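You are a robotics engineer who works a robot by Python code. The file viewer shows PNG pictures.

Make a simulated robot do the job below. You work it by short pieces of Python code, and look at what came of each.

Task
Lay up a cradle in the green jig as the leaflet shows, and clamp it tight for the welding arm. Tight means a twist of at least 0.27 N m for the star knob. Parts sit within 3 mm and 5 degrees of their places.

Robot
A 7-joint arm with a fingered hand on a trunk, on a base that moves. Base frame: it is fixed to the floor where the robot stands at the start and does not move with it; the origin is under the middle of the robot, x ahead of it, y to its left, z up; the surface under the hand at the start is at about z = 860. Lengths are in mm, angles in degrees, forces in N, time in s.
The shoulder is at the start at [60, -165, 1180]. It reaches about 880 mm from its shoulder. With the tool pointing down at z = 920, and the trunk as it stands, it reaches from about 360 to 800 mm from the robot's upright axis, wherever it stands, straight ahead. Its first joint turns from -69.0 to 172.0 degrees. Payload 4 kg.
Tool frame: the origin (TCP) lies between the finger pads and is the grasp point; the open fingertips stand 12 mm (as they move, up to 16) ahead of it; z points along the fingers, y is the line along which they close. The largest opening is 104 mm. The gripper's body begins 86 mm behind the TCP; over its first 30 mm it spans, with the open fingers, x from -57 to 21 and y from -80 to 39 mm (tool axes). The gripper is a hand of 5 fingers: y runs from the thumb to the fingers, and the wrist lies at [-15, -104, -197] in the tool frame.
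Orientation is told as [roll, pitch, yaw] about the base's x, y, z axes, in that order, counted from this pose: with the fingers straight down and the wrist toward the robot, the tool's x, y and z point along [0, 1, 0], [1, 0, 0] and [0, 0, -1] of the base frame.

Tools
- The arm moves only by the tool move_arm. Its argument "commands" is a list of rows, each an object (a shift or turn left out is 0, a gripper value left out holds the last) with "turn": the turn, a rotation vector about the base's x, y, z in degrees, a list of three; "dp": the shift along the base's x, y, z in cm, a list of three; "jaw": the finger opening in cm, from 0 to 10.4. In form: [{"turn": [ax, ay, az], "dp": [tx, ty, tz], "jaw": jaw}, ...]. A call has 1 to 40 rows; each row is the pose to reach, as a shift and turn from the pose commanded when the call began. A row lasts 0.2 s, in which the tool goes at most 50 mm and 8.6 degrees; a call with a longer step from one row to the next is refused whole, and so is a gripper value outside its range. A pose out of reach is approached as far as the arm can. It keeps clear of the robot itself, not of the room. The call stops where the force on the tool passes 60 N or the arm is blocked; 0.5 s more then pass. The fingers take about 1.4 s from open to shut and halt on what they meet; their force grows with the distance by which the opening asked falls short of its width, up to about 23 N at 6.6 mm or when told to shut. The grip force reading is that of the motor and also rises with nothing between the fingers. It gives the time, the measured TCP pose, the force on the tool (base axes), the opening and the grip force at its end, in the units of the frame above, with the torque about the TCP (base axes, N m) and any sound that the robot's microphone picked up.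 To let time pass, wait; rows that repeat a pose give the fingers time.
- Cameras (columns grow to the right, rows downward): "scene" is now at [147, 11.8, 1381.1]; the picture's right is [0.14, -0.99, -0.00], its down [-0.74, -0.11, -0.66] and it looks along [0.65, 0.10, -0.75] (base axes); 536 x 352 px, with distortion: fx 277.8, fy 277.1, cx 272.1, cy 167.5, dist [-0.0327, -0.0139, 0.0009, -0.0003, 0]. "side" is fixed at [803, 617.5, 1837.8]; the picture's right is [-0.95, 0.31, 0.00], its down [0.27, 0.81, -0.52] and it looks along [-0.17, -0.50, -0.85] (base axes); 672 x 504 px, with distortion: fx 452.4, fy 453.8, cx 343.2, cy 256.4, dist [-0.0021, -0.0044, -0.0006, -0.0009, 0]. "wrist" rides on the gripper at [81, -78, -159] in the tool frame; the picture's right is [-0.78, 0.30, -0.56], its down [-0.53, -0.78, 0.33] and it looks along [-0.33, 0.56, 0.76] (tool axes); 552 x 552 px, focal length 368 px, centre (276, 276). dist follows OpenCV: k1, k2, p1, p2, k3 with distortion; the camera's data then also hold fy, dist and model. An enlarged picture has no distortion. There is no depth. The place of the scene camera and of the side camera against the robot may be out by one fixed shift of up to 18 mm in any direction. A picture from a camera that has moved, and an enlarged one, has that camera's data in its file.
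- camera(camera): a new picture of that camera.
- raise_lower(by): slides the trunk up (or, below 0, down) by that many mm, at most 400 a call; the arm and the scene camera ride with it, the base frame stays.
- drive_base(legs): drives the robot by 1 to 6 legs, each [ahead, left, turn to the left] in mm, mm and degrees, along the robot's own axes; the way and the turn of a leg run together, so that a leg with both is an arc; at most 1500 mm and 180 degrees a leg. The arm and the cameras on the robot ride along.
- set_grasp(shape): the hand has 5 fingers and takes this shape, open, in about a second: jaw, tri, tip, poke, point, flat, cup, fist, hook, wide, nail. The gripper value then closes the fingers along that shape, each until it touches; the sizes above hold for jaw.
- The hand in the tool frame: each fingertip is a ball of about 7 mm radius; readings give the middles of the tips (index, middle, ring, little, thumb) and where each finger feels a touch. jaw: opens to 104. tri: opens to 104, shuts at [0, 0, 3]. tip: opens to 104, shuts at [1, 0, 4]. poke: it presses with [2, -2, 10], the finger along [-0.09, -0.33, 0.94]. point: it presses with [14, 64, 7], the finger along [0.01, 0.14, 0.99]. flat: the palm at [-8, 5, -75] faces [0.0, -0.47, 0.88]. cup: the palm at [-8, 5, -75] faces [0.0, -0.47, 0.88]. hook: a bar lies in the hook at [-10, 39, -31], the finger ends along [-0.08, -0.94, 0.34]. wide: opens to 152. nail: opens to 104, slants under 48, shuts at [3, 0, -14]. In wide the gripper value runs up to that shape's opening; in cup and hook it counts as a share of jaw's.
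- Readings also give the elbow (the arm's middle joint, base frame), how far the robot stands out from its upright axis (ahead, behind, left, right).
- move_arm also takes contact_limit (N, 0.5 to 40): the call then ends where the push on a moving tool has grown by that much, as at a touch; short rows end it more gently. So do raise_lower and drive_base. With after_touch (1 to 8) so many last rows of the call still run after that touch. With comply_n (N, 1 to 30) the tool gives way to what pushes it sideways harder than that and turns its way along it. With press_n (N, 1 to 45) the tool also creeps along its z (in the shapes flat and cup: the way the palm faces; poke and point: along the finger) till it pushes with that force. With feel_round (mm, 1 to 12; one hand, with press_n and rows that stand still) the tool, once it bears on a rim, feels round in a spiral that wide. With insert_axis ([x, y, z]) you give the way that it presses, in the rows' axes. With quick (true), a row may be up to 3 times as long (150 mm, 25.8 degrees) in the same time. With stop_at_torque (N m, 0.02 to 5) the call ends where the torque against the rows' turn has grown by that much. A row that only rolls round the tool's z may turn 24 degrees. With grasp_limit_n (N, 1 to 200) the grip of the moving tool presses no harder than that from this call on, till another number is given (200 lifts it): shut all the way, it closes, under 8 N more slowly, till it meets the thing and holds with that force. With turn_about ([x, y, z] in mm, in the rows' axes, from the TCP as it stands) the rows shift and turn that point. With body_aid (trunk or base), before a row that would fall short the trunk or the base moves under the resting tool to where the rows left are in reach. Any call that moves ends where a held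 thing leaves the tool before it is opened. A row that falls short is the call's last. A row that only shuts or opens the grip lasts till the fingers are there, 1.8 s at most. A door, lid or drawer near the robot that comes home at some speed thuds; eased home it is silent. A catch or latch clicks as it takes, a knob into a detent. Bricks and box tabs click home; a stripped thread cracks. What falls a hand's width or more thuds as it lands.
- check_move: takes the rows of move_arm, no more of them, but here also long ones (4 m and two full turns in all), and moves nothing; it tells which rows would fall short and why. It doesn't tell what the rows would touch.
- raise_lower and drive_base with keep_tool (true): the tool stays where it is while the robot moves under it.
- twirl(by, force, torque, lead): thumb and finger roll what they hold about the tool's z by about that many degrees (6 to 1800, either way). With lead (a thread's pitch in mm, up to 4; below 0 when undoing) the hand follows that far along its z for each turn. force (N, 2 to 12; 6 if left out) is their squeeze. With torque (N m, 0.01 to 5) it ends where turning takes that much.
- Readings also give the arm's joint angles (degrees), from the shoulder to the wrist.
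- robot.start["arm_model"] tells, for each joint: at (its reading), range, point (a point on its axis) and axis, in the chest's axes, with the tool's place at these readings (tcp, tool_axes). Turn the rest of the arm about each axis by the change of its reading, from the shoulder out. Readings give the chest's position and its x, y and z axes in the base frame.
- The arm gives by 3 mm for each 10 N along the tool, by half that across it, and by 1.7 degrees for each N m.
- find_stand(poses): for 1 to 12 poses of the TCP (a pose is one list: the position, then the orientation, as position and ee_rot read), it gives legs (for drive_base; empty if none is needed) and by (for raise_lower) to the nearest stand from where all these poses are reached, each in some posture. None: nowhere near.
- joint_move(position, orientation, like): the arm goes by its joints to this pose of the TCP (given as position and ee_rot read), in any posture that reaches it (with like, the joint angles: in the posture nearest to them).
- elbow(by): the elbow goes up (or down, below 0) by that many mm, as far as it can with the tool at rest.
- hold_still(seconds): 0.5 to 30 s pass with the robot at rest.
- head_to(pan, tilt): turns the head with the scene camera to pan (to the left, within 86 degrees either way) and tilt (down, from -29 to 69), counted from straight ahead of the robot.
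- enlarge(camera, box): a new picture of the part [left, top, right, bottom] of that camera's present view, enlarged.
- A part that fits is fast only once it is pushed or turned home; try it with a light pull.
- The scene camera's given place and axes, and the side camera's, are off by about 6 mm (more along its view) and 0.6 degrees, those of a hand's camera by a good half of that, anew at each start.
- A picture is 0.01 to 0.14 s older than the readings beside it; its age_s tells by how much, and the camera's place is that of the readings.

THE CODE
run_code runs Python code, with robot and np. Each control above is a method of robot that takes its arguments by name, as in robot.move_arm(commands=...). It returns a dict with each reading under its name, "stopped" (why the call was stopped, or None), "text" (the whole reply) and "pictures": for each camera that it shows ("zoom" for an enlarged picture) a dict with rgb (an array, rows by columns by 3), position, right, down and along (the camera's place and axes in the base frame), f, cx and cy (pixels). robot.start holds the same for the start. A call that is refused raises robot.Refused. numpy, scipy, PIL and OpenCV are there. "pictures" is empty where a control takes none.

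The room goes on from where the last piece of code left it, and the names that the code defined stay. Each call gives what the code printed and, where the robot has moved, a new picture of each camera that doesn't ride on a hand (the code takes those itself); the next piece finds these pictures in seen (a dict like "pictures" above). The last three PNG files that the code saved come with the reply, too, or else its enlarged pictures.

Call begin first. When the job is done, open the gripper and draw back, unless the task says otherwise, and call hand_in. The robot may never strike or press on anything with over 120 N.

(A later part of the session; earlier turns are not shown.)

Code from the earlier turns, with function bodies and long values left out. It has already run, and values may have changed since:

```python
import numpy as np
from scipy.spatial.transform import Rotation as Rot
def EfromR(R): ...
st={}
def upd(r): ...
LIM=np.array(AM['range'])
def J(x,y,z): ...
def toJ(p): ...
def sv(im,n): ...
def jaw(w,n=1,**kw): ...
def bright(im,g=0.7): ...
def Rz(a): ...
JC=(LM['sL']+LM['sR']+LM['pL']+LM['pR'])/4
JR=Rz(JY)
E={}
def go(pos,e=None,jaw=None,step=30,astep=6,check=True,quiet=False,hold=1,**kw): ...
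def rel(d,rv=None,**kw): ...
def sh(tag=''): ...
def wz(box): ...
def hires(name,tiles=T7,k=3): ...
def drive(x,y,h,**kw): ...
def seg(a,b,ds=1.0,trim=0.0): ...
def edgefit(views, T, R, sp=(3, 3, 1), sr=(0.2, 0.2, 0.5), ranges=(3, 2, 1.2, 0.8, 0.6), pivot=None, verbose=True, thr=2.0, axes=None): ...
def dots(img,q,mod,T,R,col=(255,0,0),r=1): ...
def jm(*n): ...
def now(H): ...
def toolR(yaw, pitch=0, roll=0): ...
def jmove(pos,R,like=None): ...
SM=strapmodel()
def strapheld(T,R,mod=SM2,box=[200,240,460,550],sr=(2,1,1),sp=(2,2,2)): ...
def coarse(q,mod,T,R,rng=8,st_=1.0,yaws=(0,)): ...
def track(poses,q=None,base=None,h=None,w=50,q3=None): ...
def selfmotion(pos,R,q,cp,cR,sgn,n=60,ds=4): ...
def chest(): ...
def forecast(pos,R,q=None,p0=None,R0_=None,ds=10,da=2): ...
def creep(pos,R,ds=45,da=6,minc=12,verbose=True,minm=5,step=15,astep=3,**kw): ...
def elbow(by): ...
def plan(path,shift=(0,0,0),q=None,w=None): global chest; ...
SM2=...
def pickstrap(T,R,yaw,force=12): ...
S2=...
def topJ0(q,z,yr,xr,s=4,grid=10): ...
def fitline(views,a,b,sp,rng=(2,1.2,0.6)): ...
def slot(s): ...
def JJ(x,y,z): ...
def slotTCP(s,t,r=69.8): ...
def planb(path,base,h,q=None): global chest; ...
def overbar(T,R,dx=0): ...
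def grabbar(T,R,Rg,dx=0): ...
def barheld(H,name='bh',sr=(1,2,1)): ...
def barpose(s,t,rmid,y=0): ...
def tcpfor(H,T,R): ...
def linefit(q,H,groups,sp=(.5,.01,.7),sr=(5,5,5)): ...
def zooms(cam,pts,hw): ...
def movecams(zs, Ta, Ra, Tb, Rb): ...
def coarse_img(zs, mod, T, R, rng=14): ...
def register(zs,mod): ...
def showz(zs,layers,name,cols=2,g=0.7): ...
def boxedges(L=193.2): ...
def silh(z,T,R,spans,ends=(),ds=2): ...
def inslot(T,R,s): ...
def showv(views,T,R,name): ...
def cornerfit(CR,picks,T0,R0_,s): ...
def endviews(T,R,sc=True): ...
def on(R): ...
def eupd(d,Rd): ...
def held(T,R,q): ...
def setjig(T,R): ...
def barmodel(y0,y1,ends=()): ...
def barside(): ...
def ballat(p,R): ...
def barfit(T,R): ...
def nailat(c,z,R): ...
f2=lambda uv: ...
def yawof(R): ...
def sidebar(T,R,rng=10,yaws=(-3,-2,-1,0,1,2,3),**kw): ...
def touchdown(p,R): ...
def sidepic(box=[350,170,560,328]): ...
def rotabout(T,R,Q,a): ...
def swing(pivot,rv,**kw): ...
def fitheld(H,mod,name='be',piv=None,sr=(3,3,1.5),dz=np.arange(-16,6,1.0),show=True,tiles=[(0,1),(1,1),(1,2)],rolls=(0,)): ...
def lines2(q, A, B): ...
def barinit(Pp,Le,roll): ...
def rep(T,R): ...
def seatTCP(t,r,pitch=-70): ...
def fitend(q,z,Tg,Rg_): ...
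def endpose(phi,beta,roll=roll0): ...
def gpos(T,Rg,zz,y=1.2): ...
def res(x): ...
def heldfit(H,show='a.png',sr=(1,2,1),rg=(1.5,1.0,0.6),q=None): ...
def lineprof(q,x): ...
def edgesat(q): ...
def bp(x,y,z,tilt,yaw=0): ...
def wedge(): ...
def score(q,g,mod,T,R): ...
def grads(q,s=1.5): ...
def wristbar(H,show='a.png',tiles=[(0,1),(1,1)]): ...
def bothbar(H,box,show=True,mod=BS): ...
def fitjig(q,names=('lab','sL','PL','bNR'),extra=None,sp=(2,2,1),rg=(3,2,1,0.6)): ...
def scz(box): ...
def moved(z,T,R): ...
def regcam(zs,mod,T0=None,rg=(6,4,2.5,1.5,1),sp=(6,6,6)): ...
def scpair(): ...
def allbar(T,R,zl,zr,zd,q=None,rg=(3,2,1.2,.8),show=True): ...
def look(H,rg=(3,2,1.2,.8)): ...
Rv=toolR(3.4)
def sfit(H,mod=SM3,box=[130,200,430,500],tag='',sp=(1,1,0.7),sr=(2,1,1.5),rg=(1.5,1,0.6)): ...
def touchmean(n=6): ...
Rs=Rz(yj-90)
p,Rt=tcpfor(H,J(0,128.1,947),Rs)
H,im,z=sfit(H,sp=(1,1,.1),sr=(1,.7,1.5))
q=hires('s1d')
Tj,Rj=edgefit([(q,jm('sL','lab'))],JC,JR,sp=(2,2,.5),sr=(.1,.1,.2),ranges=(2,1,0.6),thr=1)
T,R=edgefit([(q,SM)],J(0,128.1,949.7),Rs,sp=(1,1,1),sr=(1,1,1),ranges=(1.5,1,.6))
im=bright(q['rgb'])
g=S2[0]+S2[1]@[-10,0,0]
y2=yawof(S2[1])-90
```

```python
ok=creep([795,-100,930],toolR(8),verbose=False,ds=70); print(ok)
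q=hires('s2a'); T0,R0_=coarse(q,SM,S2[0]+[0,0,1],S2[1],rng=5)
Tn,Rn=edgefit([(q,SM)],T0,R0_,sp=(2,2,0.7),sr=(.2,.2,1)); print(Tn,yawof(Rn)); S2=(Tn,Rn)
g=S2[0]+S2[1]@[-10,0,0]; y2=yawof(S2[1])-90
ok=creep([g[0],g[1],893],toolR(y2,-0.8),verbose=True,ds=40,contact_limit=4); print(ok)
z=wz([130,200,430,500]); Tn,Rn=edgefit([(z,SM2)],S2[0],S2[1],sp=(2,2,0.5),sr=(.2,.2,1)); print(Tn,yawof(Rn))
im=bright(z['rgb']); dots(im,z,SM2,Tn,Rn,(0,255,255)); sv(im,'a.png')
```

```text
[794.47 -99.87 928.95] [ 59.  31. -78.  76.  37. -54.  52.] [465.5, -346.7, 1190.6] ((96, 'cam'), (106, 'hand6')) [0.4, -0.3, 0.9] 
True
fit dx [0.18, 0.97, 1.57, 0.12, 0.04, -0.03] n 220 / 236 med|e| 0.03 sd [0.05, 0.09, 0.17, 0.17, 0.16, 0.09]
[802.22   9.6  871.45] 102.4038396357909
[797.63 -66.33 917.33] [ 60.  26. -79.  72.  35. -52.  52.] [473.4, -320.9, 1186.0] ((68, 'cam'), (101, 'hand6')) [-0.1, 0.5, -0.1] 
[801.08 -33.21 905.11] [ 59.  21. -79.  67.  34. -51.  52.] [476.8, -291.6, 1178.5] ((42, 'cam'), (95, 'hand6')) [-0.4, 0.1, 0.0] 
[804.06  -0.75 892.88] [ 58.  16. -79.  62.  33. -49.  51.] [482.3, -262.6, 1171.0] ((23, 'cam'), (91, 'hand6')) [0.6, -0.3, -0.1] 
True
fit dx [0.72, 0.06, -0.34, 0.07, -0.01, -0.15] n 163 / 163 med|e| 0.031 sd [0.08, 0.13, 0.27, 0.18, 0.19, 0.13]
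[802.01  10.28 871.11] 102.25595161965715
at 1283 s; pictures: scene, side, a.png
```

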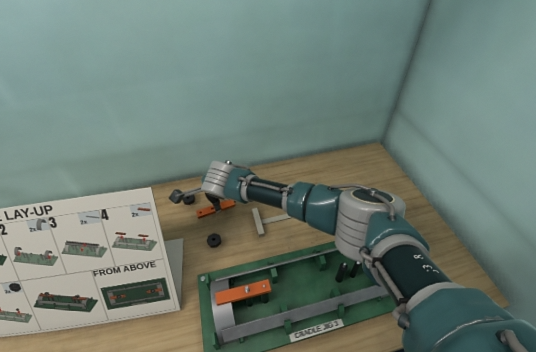

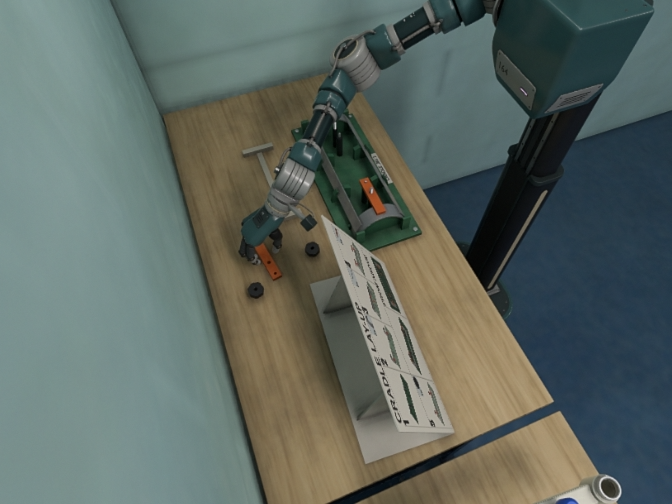

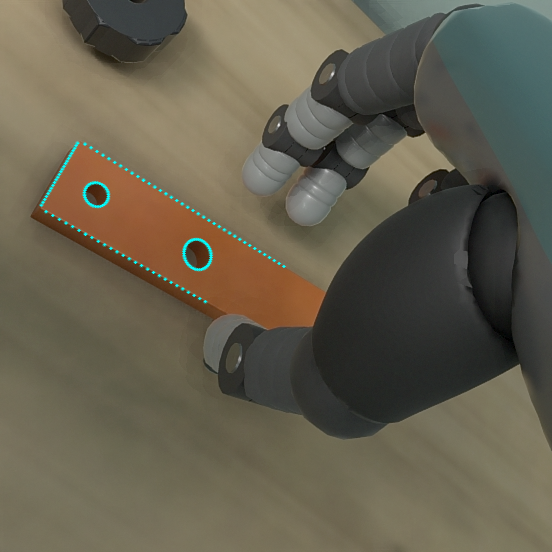

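```python
S2=(Tn,Rn); y2=yawof(Rn)-90
pickstrap(S2[0],S2[1],y2)
z=wz([130,200,430,500]); T,R=edgefit([(z,SM2)],S2[0]+[0,0,4.5],S2[1],sp=(2,2,1),sr=(2,1,1),ranges=(2.5,1.5,1,.6)); H=held(T,R,z)
print(T,H[0],Rot.from_matrix(R).as_euler('xyz',degrees=True))
im=bright(z['rgb']); dots(im,z,SM2,T,R,(0,255,255)); sv(im,'a.png')
```

```text
[804.4   0.5 885.3] [ 59.  15. -81.  60.  34. -48.  52.] [482.4, -258.5, 1170.8] ((26, 'cam'), (90, 'hand6')) [0.0, 0.7, 0.3] 
 est [804.32   0.43 875.14] [ 0.03 -0.81 12.36] F [-0.2, 0.1, -0.2] T [-0.01, 0.01, -0.05] open 34.9 ff 0.0 stop None 
 est [803.93   1.18 873.41] [ 0.09 -0.72 11.97] F [0.4, -0.2, 0.2] T [0.01, 0.02, -0.01] open 34.7 ff 0.1 stop stopped in row 7: the force on the tool changed by as much as was asked; the commanded pose now lies on the row's line, as far along as the tool got {'touch': [None, None, None, None, [3.6, -29.6, 12.0]], 'stopped in row 7': "the force on the tool changed by as much as was asked; the commanded pose now lies on the row's line, as far along as the tool got"}
 est [803.89   0.61 872.94] [ 0.09 -0.69 11.97] F [0.2, 0.6, 2.2] T [0.01, 0.07, -0.03] open 35.2 ff 0.0 stop None {'mean force': [0.17, 0.01, 1.66], 'touch': [None, None, None, None, [3.7, -28.9, 12.8]]}
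 est [803.89   0.61 872.94] [ 0.09 -0.69 11.97] F [0.1, -0.6, 0.3] T [0.01, 0.0, 0.0] open 21.4 ff 12.0 stop None {'mean force': [-0.51, -0.1, 1.45], 'touch': [[7.7, 12.6, 3.6], [-9.0, 12.1, 3.1], None, None, [0.1, -12.1, 3.3]]}
[[8.2, 17.1, 3.7], [-9.5, 16.4, 2.1], [-24.5, -5.6, -63.4], [-37.1, -5.9, -68.9], [0.0, -17.5, 3.1]]
 est [804.46   0.55 877.26] [ 0.09 -0.7  12.  ] F [-0.3, 0.8, -1.5] T [0.02, 0.01, 0.01] open 21.3 ff 12.0 stop None {'mean force': [0.1, -0.28, -2.14], 'touch': [[7.5, 11.6, 3.7], [-8.4, 12.7, 3.0], None, None, [-0.4, -12.6, 3.0]]}
 est [804.46   0.55 877.26] [ 0.09 -0.7  12.  ] F [0.2, 0.1, -1.2] T [0.01, 0.02, 0.03] open 20.2 ff 11.8 stop None {'mean force': [0.22, -0.14, -1.93], 'touch': [[8.4, 12.3, 5.2], [-8.1, 13.0, 2.7], None, None, [-0.4, -12.1, 2.3]]}
fit dx [-0.42, -0.91, -0.21, 0.57, 0.34, 0.25] n 163 / 163 med|e| 0.033 sd [0.15, 0.2, 0.39, 0.5, 0.56, 0.31]
[802.99  10.06 875.4 ] [9.61 0.51 1.88] [  0.77   0.36 102.51]
at 1293 s; pictures: scene, side, a.png
```

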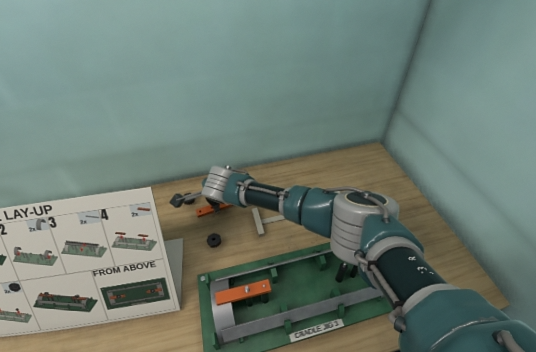

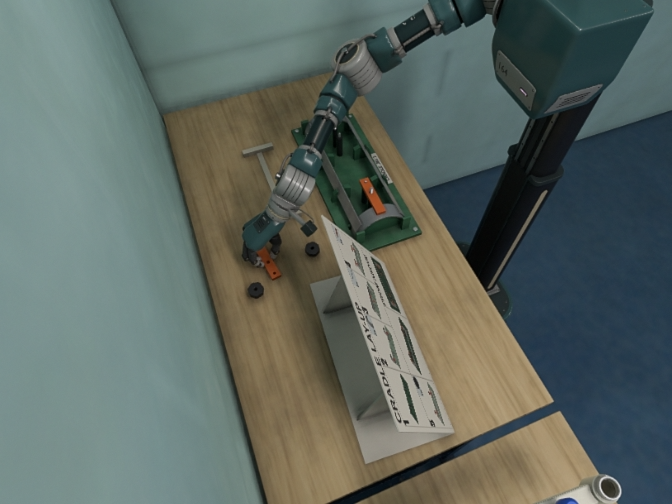

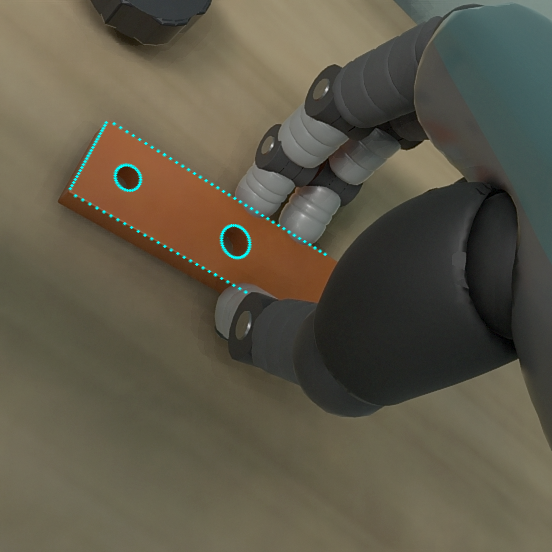

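```python
Rr=toolR(3.6,-0.8)
ok=creep([818,-45,879.5],Rr,step=5,astep=1.2,ds=100,da=30,contact_limit=3); print(ok)
H,im,z=sfit(H,SM2,rg=(2.5,1.5,1,.6))
if ok and H[0][2]<2.8:
    ok=creep([818,-212,879.5],Rr,step=6,astep=1.5,ds=100,da=30,contact_limit=3); print(ok)
    H,im,z=sfit(H,SM2,rg=(2.5,1.5,1,.6))
if ok and H[0][2]<2.8:
    ok=creep([768,-212,880.5],Rr,step=5,astep=1.5,ds=100,da=30,contact_limit=3); print(ok)
    H,im,z=sfit(H,SM2,rg=(2.5,1.5,1,.6))
# rail edges drawn in
RM=np.vstack([seg([x,-90,0],[x,80,0],4) for x in (-8,8)])
Tr,Rr_=edgefit([(z,RM)],[736.3,-215.5,864.8],Rz(3.6),sp=(3,.1,.1),sr=(.01,.01,.3)); print(Tr,yawof(Rr_)); dots(im,z,RM,Tr,Rr_,(255,0,0))
sv(im,'a.png')
```

```text
[818.05 -44.95 879.27] [ 57.  18. -78.  60.  30. -50.  57.] [481.0, -270.1, 1168.7] ((65, 'cam'), (85, 'hand6')) [-0.3, -0.5, -1.6] 
True
 strap [817.93 -35.29 877.43] [ 0.59  0.32 94.27] in tool [9.65 0.49 1.86] ff 12.0 20.2
[ 817.89 -128.52  879.01] [ 56.  28. -78.  64.  34. -46.  52.] [463.3, -328.1, 1175.7] ((134, 'cam'), (89, 'hand6')) [0.0, 1.3, -2.1] 
[ 818.   -212.11  879.42] [ 56.  36. -77.  65.  41. -40.  45.] [444.0, -376.5, 1185.7] ((211, 'cam'), (93, 'hand6')) [-0.2, 0.0, -2.7] 
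True
 strap [ 817.88 -202.4   877.62] [ 0.64  0.18 94.04] in tool [9.7  0.45 1.83] ff 12.1 20.2
[ 767.56 -211.46  880.98] [ 52.  43. -77.  79.  34. -45.  54.] [416.6, -411.0, 1192.2] ((199, 'cam'), (145, 'hand6')) [-0.5, 0.0, -1.2] 
True
 strap [ 767.81 -202.2   879.03] [ 1.54 -1.1  93.42] in tool [9.24 0.79 1.94] ff 12.0 20.2
fit dx [-0.71, 0.0, -0.02, 0.0, 0.0, -0.05] n 72 / 84 med|e| 0.088 sd [0.06, 0.1, 0.1, 0.01, 0.01, 0.06]
[ 735.59 -215.54  864.78] 3.5524075871207503
at 1306 s; pictures: scene, side, a.png
```

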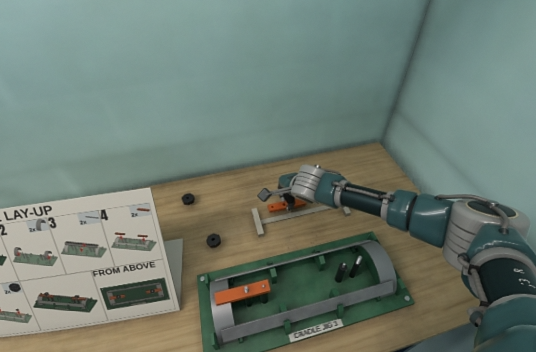

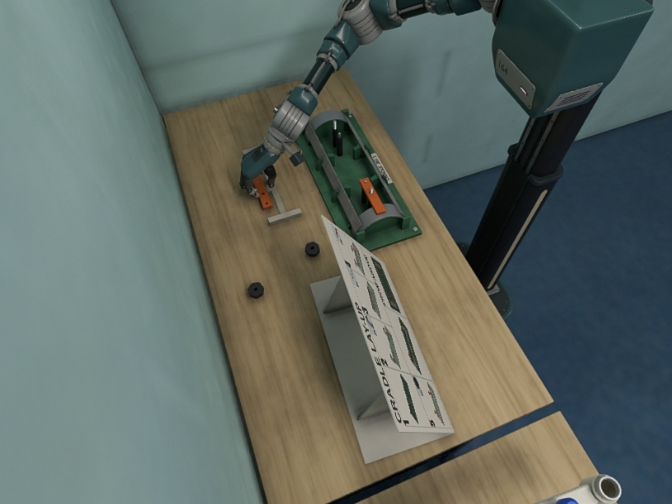

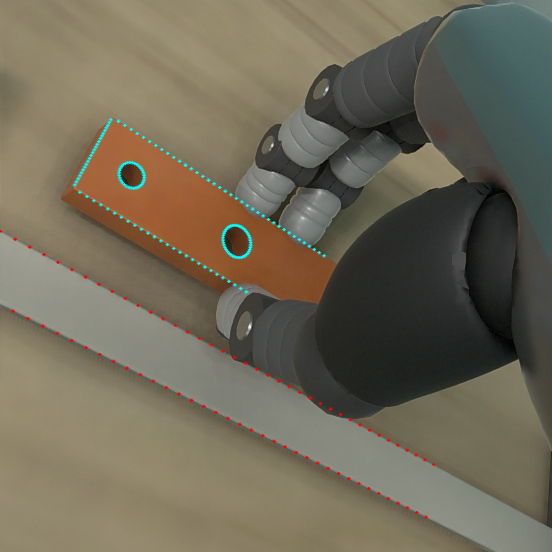

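```python
T,R=now(H); d=np.array([735.1-T[0],0,0])
ok=creep(E['p']+d,E['R'],step=5,contact_limit=3); print(ok); assert ok
go(E['p']+[0,0,-8],E['R'],step=1,contact_limit=1.8)
upd(robot.hold_still(seconds=1)); sh()
H,im,z=sfit(H,SM2,rg=(2.5,1.5,1,.6))
T,R=now(H); assert abs(T[0]-735.1)<2.5 and T[2]<877
jaw(34,2); sh()
z=wz([130,200,430,500]); T,R=edgefit([(z,SM2)],T,Rz(yawof(R)),sp=(2,2,1),sr=(.3,.3,1),ranges=(1.5,1,0.6)); print(T,yawof(R))
SR=(T.copy(),R.copy()); g=T+R@[-10,0,0]
go([g[0]+0.3,g[1],T[2]-1.6],toolR(yawof(R)-90,-1.0),step=1.5,contact_limit=3)
jaw(12,3,grasp_limit_n=16); sh()
rel([0,0,6],step=2,hold=2)
z=wz([130,200,430,500]); T,R=edgefit([(z,SM2)],SR[0]+[0,0,6],SR[1],sp=(2,2,.5),sr=(2,1,1),ranges=(1.5,1,0.6)); H=held(T,R,z)
print(T,H[0],Rot.from_matrix(R).as_euler('xyz',degrees=True))
im=bright(z['rgb']); dots(im,z,SM2,T,R,(0,255,255)); sv(im,'a.png')
```

```text
[ 734.91 -210.96  881.43] [ 49.  47. -76.  87.  30. -47.  58.] [395.4, -427.6, 1186.1] ((199, 'cam'), (178, 'hand6')) [0.7, 0.3, -2.8] 
True
 est [ 735.83 -211.59  877.74] [-0.2  -0.62  3.46] F [-0.6, -0.4, 0.1] T [0.0, -0.01, 0.0] open 20.4 ff 11.7 stop stopped in row 6: the force on the tool changed by as much as was asked; the commanded pose now lies on the row's line, as far along as the tool got {'touch': [[7.3, 12.1, 3.5], [-9.0, 11.3, 3.7], None, None, [-0.2, -12.0, 2.6]], 'stopped in row 6': "the force on the tool changed by as much as was asked; the commanded pose now lies on the row's line, as far along as the tool got"}
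 est [ 735.83 -211.59  877.74] [-0.2  -0.62  3.46] F [0.1, -0.2, -1.0] T [-0.06, 0.01, -0.02] open 20.4 ff 12.0 stop None {'mean force': [0.26, 0.09, -0.84], 'touch': [[8.0, 11.5, 3.8], [-10.1, 12.6, 4.3], None, None, [-0.2, -13.1, 2.9]]}
 strap [ 735.83 -202.15  876.01] [ 1.31 -0.49 93.66] in tool [9.43 0.56 1.7 ] ff 12.0 20.4
 est [ 735.83 -211.59  877.74] [-0.2  -0.62  3.46] F [0.4, 0.4, -0.1] T [0.03, 0.02, 0.02] open 33.1 ff 0.0 stop None {'mean force': [0.25, 0.01, -0.12]}
fit dx [-0.13, 0.34, -0.68, 0.14, 0.02, 0.09] n 163 / 163 med|e| 0.029 sd [0.1, 0.16, 0.3, 0.25, 0.27, 0.17]
[ 735.5  -202.3   875.33] 93.75186145229965
 est [ 736.36 -212.81  873.57] [-0.14 -1.01  3.63] F [0.9, -0.3, 0.2] T [0.0, -0.02, -0.02] open 33.1 ff 0.2 stop None 
 est [ 736.36 -212.81  873.57] [-0.14 -1.01  3.63] F [-0.7, 0.2, 0.5] T [0.05, 0.02, 0.01] open 19.0 ff 15.9 stop None {'mean force': [0.0, 0.1, 0.33], 'touch': [[7.6, 11.6, 3.5], [-8.7, 11.2, 3.9], None, None, [-0.4, -13.0, 3.0]]}
 est [ 736.21 -212.96  878.87] [-0.21 -1.01  3.59] F [0.9, 0.0, -2.4] T [-0.01, 0.01, -0.02] open 19.0 ff 16.1 stop None {'mean force': [0.33, -0.12, -2.07], 'touch': [[7.8, 10.4, 3.8], [-8.7, 11.3, 3.5], None, None, [-0.3, -13.2, 2.8]]}
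fit dx [-0.09, 0.8, -0.21, 1.16, 0.46, 0.14] n 163 / 163 med|e| 0.031 sd [0.13, 0.17, 0.32, 0.44, 0.52, 0.3]
[ 734.71 -202.45  881.12] [10.57 -0.8  -2.31] [ 1.3   0.48 93.9 ]
at 1316 s; pictures: scene, side, a.png
```

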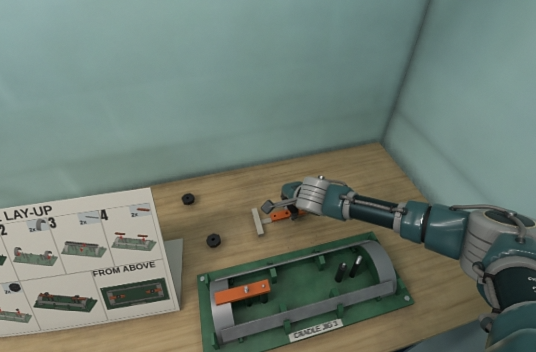

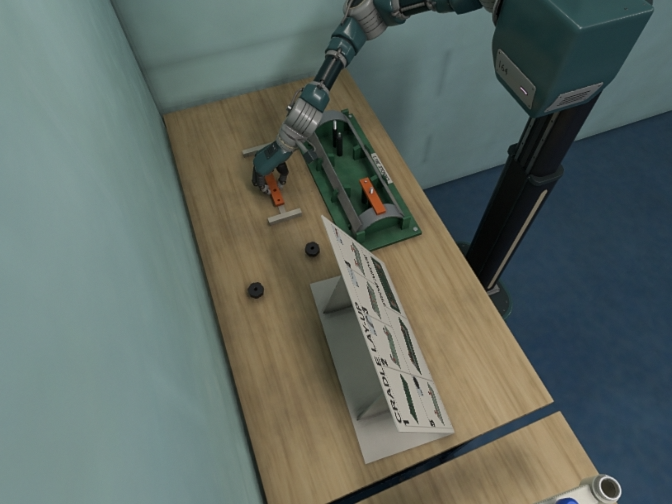

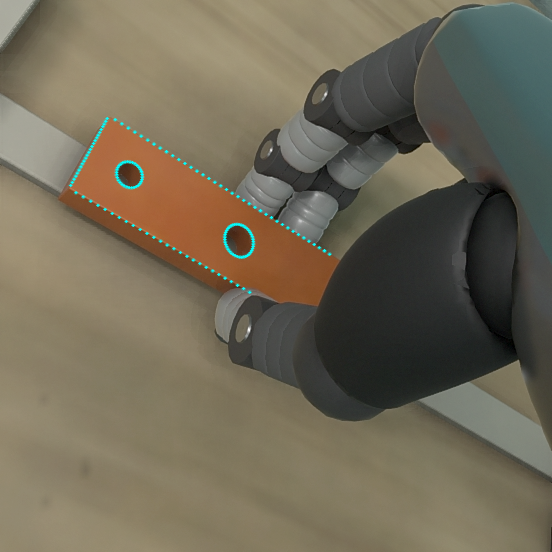

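```python
ok=creep([736,-213,1000],E['R'],step=7,ds=130,verbose=False); print(ok)
H,im,z=sfit(H,SM2); sv(im,'a.png')
for base in [(-70,-40,3.4),(-70,-100,3.4)]:
    print(base)
    d=np.array(base[:2])-np.array(st['robot x, y, heading'][:2])
    planb([([736+d[0],-213+d[1],1000],Rv),([555,-328,985],Rv),([525,-328,948],Rv)],base,1340)
```

```text
[ 735.85 -213.46 1001.5 ] [ 58.  53. -72. 100.  40. -60.  54.] [398.3, -457.0, 1230.9] ((206, 'cam'), (159, 'elbow')) [0.2, -0.7, -2.1] 
True
 strap [ 734.07 -203.57 1003.62] [ 1.03  0.16 96.08] in tool [ 9.97 -1.13 -2.19] ff 15.6 19.0
(-70, -40, 3.4)
   [ 542. -206. 1000.] [ 58.  53. -72.  98.  42. -60.  53.] (46, 4) clr 179 elbow [ 207. -447. 1231.]
   [ 555 -328  985] [ 57.  62. -72.  88.  55. -46.  35.] (46, 4) clr 147 elbow [ 168. -482. 1251.]
   [ 525 -328  948] [ 52.  64. -73.  92.  49. -42.  41.] (52, 4) clr 140 elbow [ 151. -490. 1244.]
(-70, -100, 3.4)
   [ 542. -266. 1000.] [ 58.  53. -72.  98.  42. -60.  53.] (46, 4) clr 119 elbow [ 207. -507. 1231.]
   [ 555 -328  985] [ 57.  57. -72.  92.  47. -52.  44.] (46, 4) clr 104 elbow [ 189. -524. 1238.]
   [ 525 -328  948] [ 52.  59. -73.  96.  41. -49.  50.] (48, 4) clr 97 elbow [ 172. -532. 1228.]
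at 1320 s; pictures: scene, side, a.png
```

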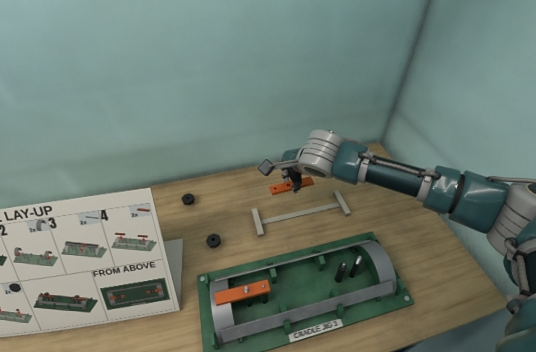

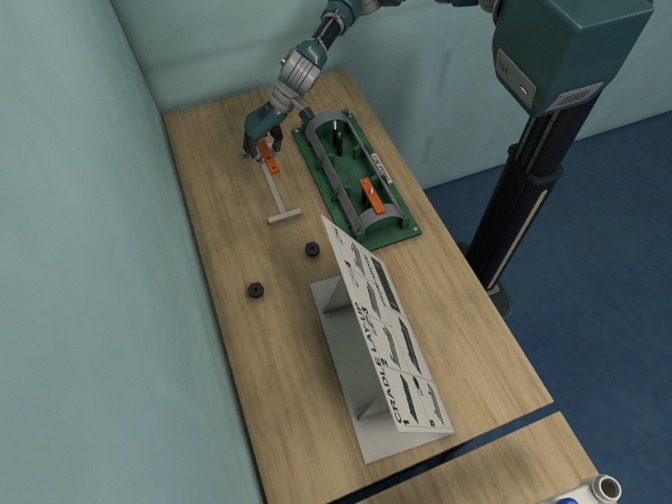

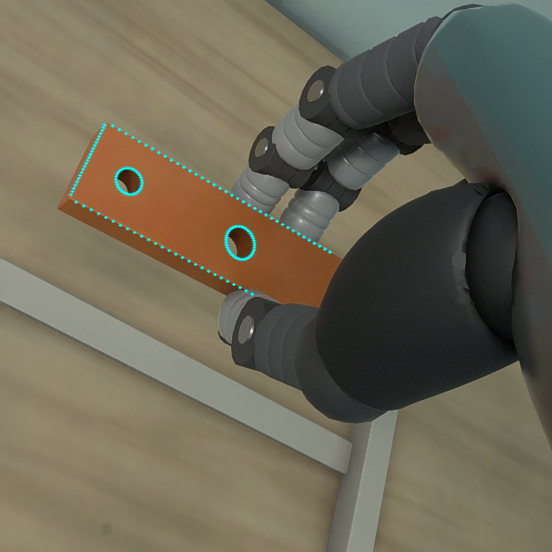

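```python
drive(-70,-40,3.4)
H,im,z=sfit(H,SM2,rg=(3,1.5,1,.6),sp=(1,1,.3))
yj=yawof(JR); Rs=Rz(yj+90)
p,Rt=tcpfor(H,J(34,-128.1,986),Rs); print(p,EfromR(Rt))
ok=creep([p[0],p[1],1000],Rt,step=7,astep=1,ds=130,verbose=False)
ok=creep(p,Rt,step=4,astep=1,ds=130,verbose=False,contact_limit=3)
q=hires('s2b')
T,R=now(H); T,R=edgefit([(q,SM2)],T,R,sp=(1,1,.7),sr=(2,1,1.5),ranges=(2.5,1.5,1,.6)); H=held(T,R,q); print(H[0],Rot.from_matrix(R).as_euler('xyz',degrees=True))
m=jm('sR','PR','lab')
T0,R0j=coarse(q,m,JC,JR,rng=5); print(T0,JC)
im=bright(q['rgb']); dots(im,q,m,T0,R0j,(0,255,255)); dots(im,q,SM2,T,R,(0,255,0)); sv(im,'a.png')
```

```text
drive est [ 543.8  -206.05 1000.99] [-0.29 -1.03  3.56] F [-0.5, 0.2, -2.4] T [0.0, -0.01, -0.01] open 18.6 ff 16.1 stop None {'touch': [[9.3, 12.9, 4.7], [-9.0, 10.9, 3.8], None, None, [0.5, -12.1, 3.8]]}
base [-66.3, -33.4, 3.5]
 strap [ 542.77 -195.01 1003.11] [ 1.72  0.09 93.44] in tool [11.07 -0.3  -2.18] ff 16.1 18.6
[ 560.97 -324.77  985.59] [-0.2  -2.75  3.62]
[ 560.5  -324.36  999.74] [ 56.  63. -70.  92.  51. -46.  38.] [164.5, -483.0, 1254.9] ((372, 'cam'), (144, 'elbow')) [0.2, 0.3, -1.7] 
[ 560.69 -324.62  985.67] [ 55.  62. -70.  90.  50. -45.  38.] [165.0, -478.4, 1247.2] ((368, 'cam'), (146, 'elbow')) [0.6, 0.3, -2.1] 
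fit dx [-0.65, 0.17, -0.37, -0.37, -0.74, 0.02] n 163 / 163 med|e| 0.027 sd [0.15, 0.2, 0.36, 0.45, 0.53, 0.32]
[10.42 -0.49 -1.81] [-0.35 -0.64 93.48]
[ 517.   -190.47    1.45] [ 517.   -190.47    1.45]
at 1327 s; pictures: scene, side, a.png
```

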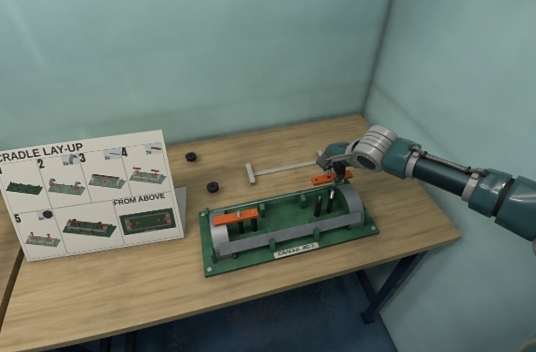

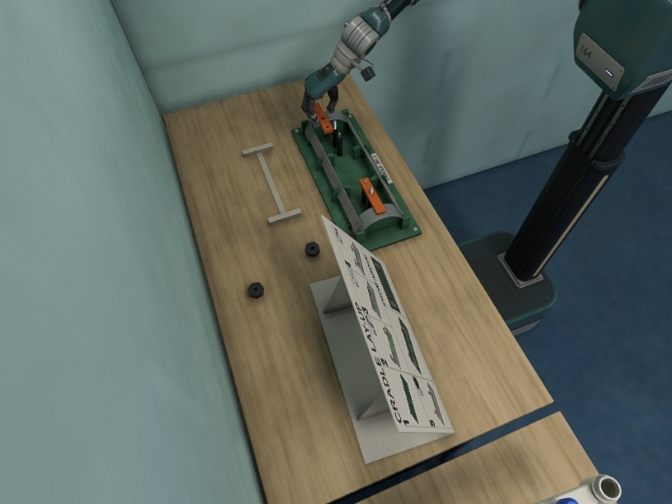

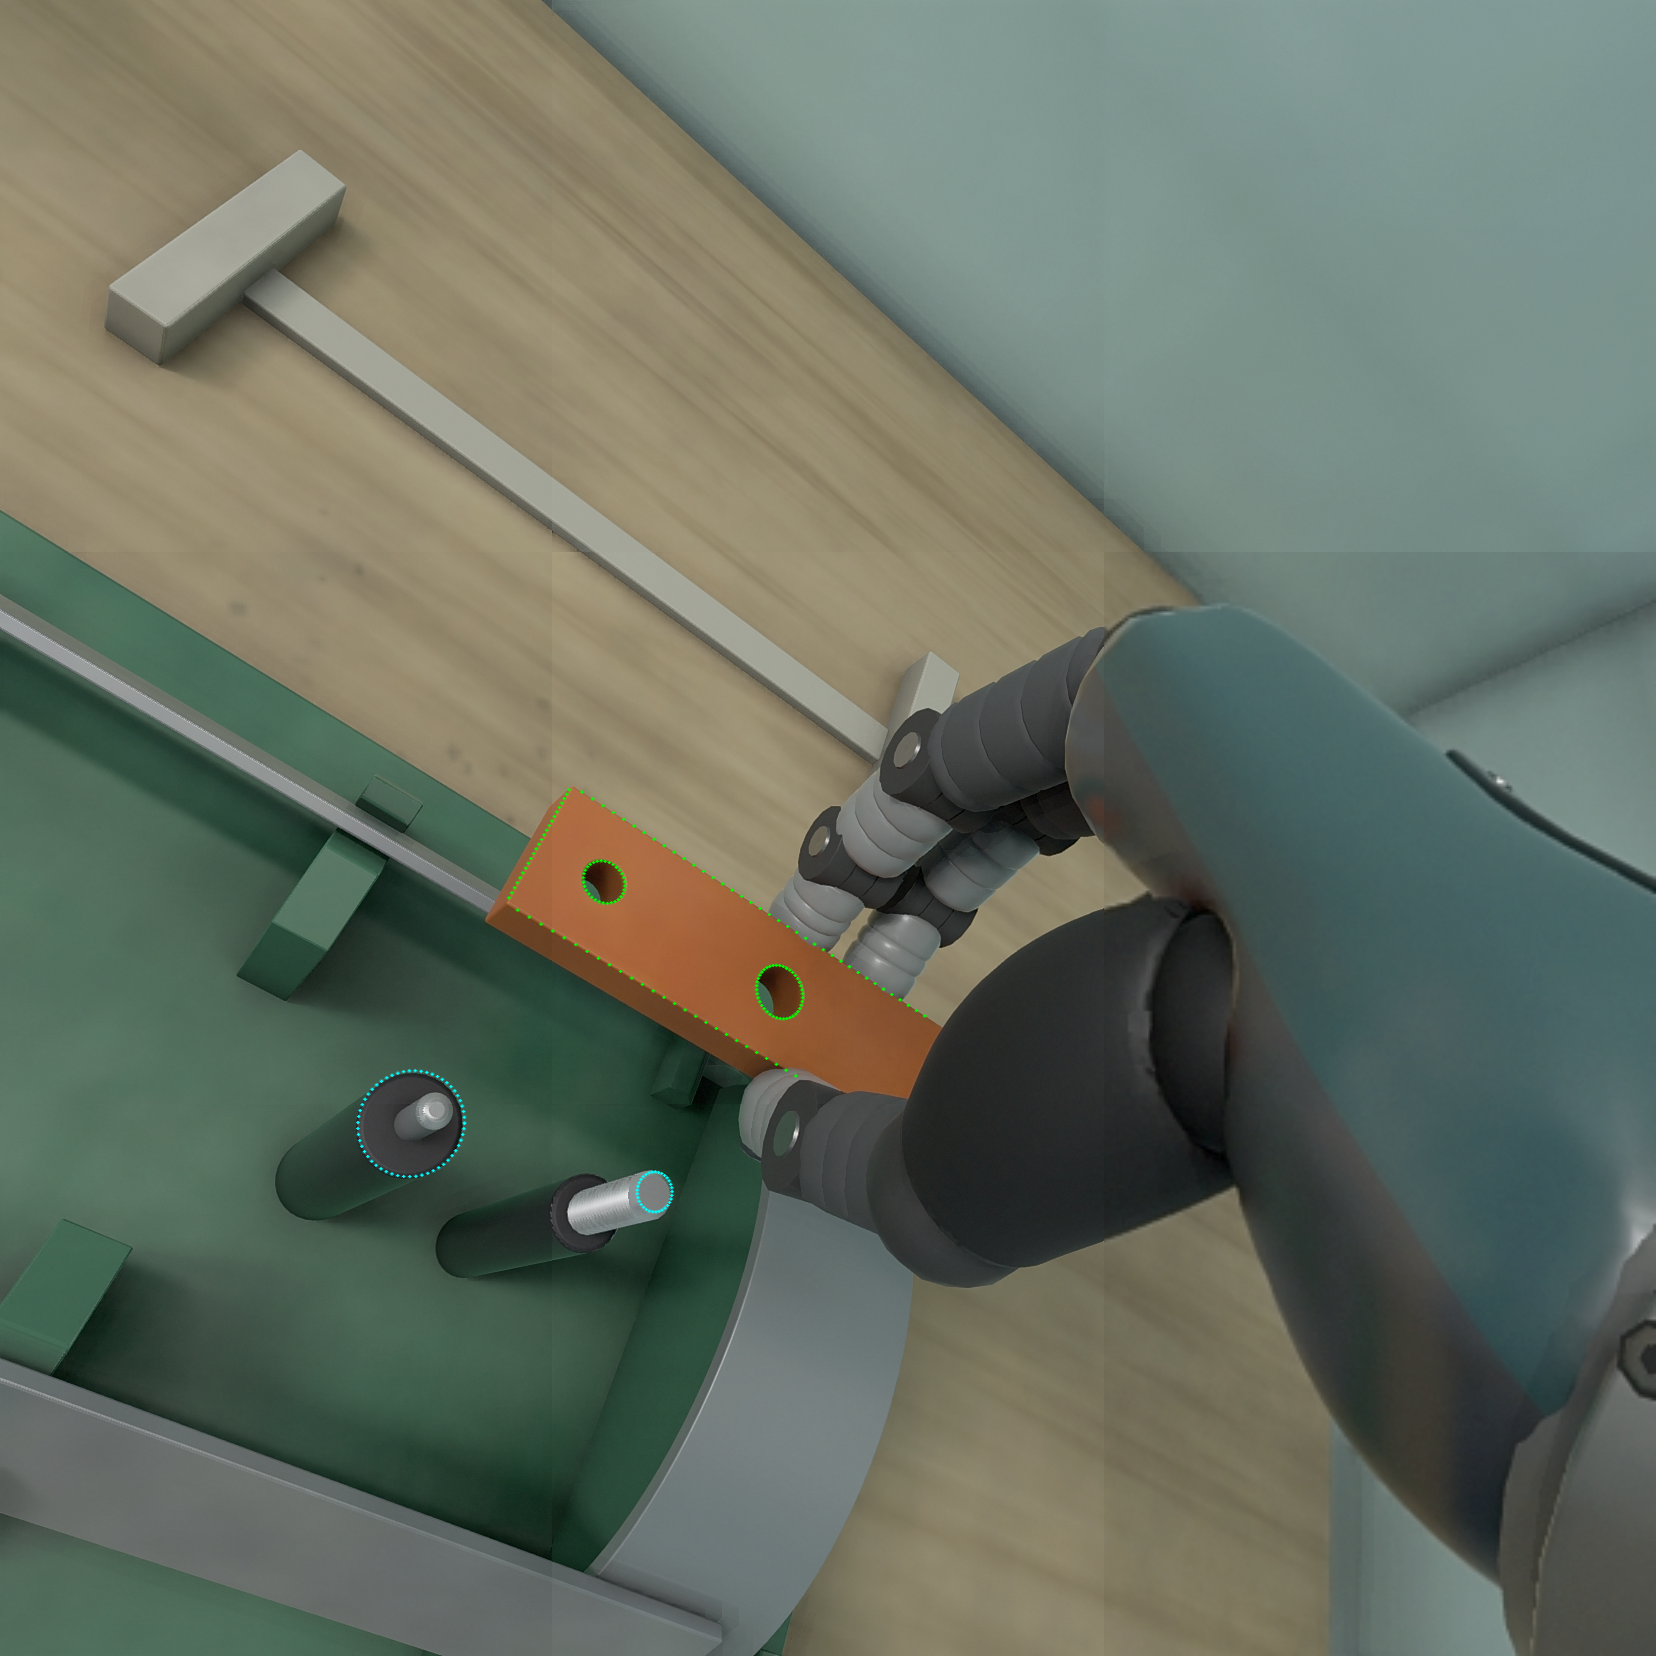

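```python
Tj,Rj=edgefit([(q,jm('sR','PR'))],JC,JR,sp=(2,2,.4),sr=(.1,.1,.1),ranges=(1.5,1,0.6),thr=1); print(Tj,yawof(Rj)); setjig(Tj,Rj)
Rs=Rz(yawof(JR)+90)
p,Rt=tcpfor(H,J(0,-128.1,985),Rs); go(p,Rt,step=4,astep=1,contact_limit=2)
p,Rt=tcpfor(H,J(0,-128.1,978),Rs); go(p,Rt,step=2,astep=1,contact_limit=2)
H,im,z=sfit(H,SM2,sp=(1,1,.15),sr=(1,.7,1.5)); T,R=now(H); print(toJ(T),toJ(T+R@[36,0,0]))
p,Rt=tcpfor(H,J(0,-128.1,977.5),Rs); go(p,Rt,step=1,astep=.7,contact_limit=2,quiet=True)
H,im,z=sfit(H,SM2,sp=(1,1,.15),sr=(1,.7,1.5)); T,R=now(H); print(toJ(T),toJ(T+R@[36,0,0]))
p,Rt=tcpfor(H,J(0,-128.1,967),Rs); go(p,Rt,step=1,astep=1,contact_limit=2)
upd(robot.hold_still(seconds=1)); sh()
H,im,z=sfit(H,SM2,sp=(1,1,.1),sr=(1,.7,1.5)); T,R=now(H); print(toJ(T),toJ(T+R@[36,0,0])); sv(im,'a.png')
```

```text
fit dx [-0.45, 0.17, -0.06, 0.01, 0.0, 0.02] n 85 / 89 med|e| 0.122 sd [1.24, 1.24, 0.33, 0.08, 0.08, 0.09]
[ 516.54 -190.33    1.39] 3.5206473595924623
 est [ 526.87 -326.04  984.95] [-0.9  -2.44  3.61] F [0.4, 0.0, -0.9] T [0.03, -0.01, -0.03] open 17.9 ff 15.7 stop None {'touch': [[8.9, 10.5, 3.8], [-8.6, 11.0, 4.4], None, None, [-0.6, -13.3, 3.3]]}
 est [ 526.86 -326.31  978.15] [-0.89 -2.41  3.62] F [-0.4, -1.3, -1.5] T [-0.04, -0.01, -0.01] open 17.9 ff 16.6 stop None {'touch': [[9.5, 11.5, 4.3], [-9.0, 11.1, 3.5], None, None, [0.5, -13.1, 2.7]]}
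 strap [ 525.62 -315.9   979.79] [-0.17 -0.16 93.52] in tool [10.44 -0.51 -1.82] ff 16.6 17.9
[   0.03 -128.14  978.11] [  0.02 -92.14 978.3 ]
 strap [ 525.52 -316.02  979.49] [-0.03 -0.09 93.55] in tool [10.44 -0.51 -1.84] ff 16.6 17.9
[  -0.08 -128.25  977.81] [ -0.1  -92.25 977.95]
 est [ 526.78 -326.34  967.07] [-0.99 -2.35  3.59] F [0.4, 0.0, -2.2] T [-0.02, 0.05, -0.03] open 17.9 ff 15.8 stop None {'touch': [[8.6, 11.5, 3.9], [-9.1, 10.7, 4.4], None, None, [0.6, -12.1, 3.3]]}
 est [ 526.78 -326.34  967.07] [-0.99 -2.35  3.59] F [0.4, -0.2, -2.2] T [0.01, 0.03, -0.01] open 17.9 ff 16.1 stop None {'mean force': [0.01, -0.02, -1.86], 'touch': [[9.0, 10.8, 4.0], [-9.0, 11.6, 4.7], None, None, [0.0, -12.3, 2.6]]}
 strap [ 525.52 -315.92  968.7 ] [-0.05 -0.13 93.54] in tool [10.45 -0.54 -1.84] ff 16.1 17.9
[  -0.06 -128.13  967.03] [ -0.07 -92.13 967.19]
at 1335 s; pictures: scene, side, a.png
```

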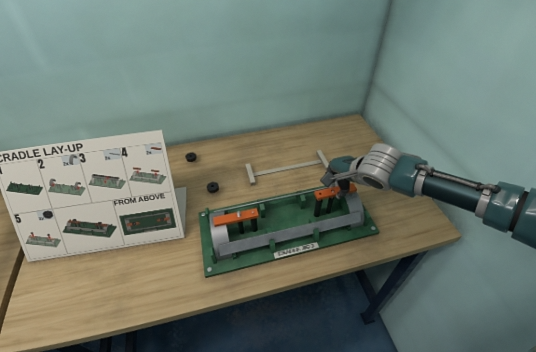

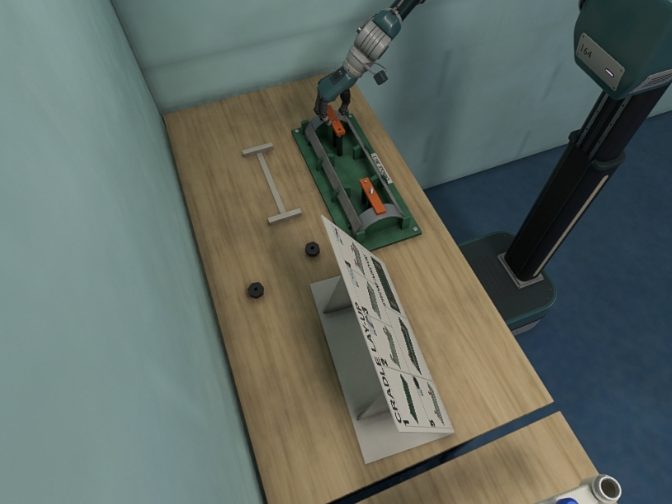

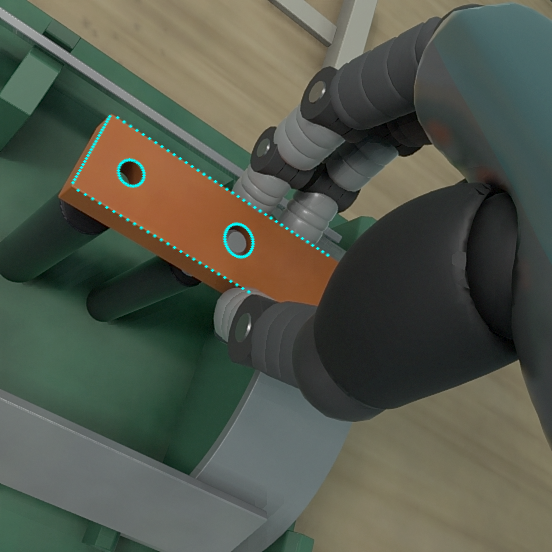

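```python
p,Rt=tcpfor(H,J(0,-128.1,947),Rs); go(p,Rt,step=1,astep=1,contact_limit=2)
upd(robot.hold_still(seconds=1)); sh()
H,im,z=sfit(H,SM2,sp=(1,1,.1),sr=(1,.7,1.5)); T,R=now(H); print(toJ(T),toJ(T+R@[36,0,0])); sv(im,'a.png')
```

```text
est [ 527.87 -326.9   950.27] [-1.28 -2.36  3.58] F [-0.4, 0.1, 0.5] T [0.03, -0.01, 0.03] open 18.0 ff 16.2 stop stopped in row 21: the force on the tool changed by as much as was asked; the commanded pose now lies on the row's line, as far along as the tool got {'touch': [[9.4, 10.9, 4.2], [-8.6, 11.1, 4.2], None, None, [0.4, -12.8, 3.3]], 'stopped in row 21': "the force on the tool changed by as much as was asked; the commanded pose now lies on the row's line, as far along as the tool got"}
 est [ 527.87 -326.9   950.27] [-1.28 -2.36  3.58] F [-0.7, 0.2, -0.2] T [0.0, 0.08, -0.01] open 18.0 ff 15.2 stop None {'mean force': [-0.62, -0.17, -0.39], 'touch': [[9.3, 11.1, 4.4], [-8.5, 11.5, 3.9], None, None, [0.5, -13.4, 2.9]]}
 strap [ 526.72 -316.71  951.86] [-0.01  0.02 93.67] in tool [10.2  -0.45 -1.84] ff 15.2 18.0
[   1.11 -128.95  950.18] [  1.02 -92.95 950.26]
at 1340 s; pictures: scene, side, a.png
```

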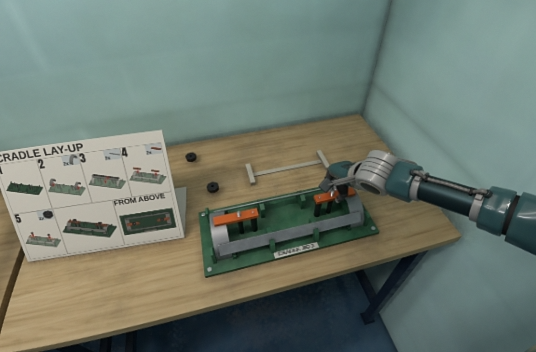

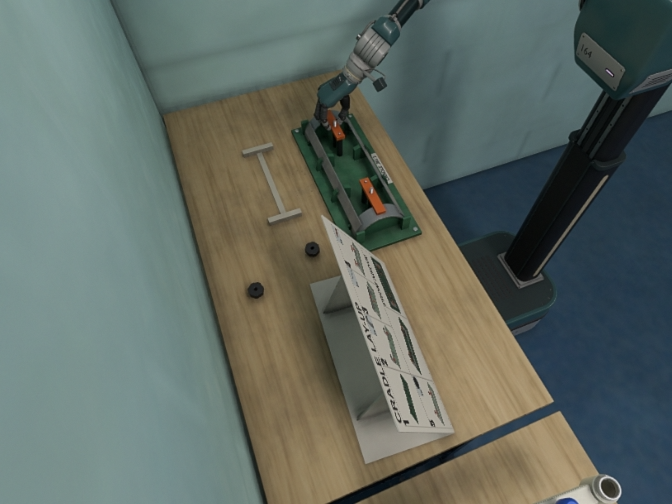

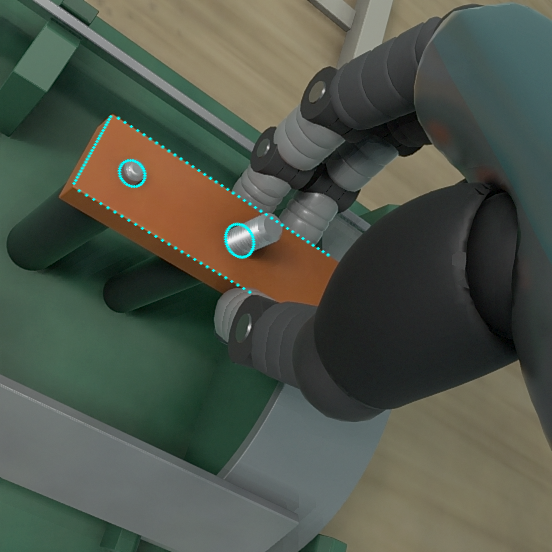

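```python
rel([0,0,-0.4],hold=1,quiet=True)
jaw(40,2); sh()
ok=creep(E['p']+[0,0,50],E['R'],step=8,ds=60,contact_limit=3,verbose=False)
ok=creep([530,-385,1010],Rv,step=15,ds=100,verbose=False)
q=hires('s2d')
Tj,Rj=edgefit([(q,jm('sR'))],JC,JR,sp=(2,2,.2),sr=(.05,.05,.05),ranges=(2,1,0.6),thr=1); setjig(Tj,Rj)
T,R=edgefit([(q,SM)],J(0,-128.1,949.7),Rs,sp=(1,1,1),sr=(1,1,1),ranges=(1.5,1,.6)); print(toJ(T),toJ(T+R@[36,0,0]),toJ(T+R@[-66,0,0]),Rot.from_matrix(R).as_euler('xyz',degrees=True))
im=bright(q['rgb']); sv(im[500:1656,0:1200],'a.png')
print(LIM)
```

```text
est [ 527.77 -326.73  950.13] [-1.25 -2.32  3.58] F [-0.2, -0.4, -0.1] T [0.01, 0.0, -0.01] open 40.2 ff 0.1 stop None {'mean force': [0.11, -0.11, 0.07]}
[ 527.65 -326.8   999.67] [ 53.  68. -69.  99.  47. -47.  42.] [140.6, -496.2, 1263.4] ((386, 'cam'), (132, 'elbow')) [-0.1, 0.3, -0.6] 
[ 529.69 -385.58 1009.46] [ 55.  71. -68.  92.  62. -44.  27.] [127.9, -504.0, 1276.8] ((439, 'cam'), (123, 'elbow')) [0.1, -0.1, -0.2] 
fit dx [0.39, 0.63, -0.0, -0.01, 0.0, 0.0] n 33 / 33 med|e| 0.111 sd [0.79, 0.78, 0.2, 0.05, 0.05, 0.05]
fit dx [-0.04, 0.33, -0.52, 0.76, 0.33, 0.26] n 228 / 236 med|e| 0.035 sd [0.07, 0.09, 0.23, 0.35, 0.32, 0.13]
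[  -0.33 -128.14  949.18] [ -0.49 -92.14 949.06] [  -0.04 -194.14  949.4 ] [ 0.76  0.33 93.78]
[[ -66.  170.]
 [ -23.  147.]
 [-147.  147.]
 [   2.  144.]
 [-164.  164.]
 [-115.  115.]
 [-172.  172.]]
at 1346 s; pictures: scene, side, a.png
```

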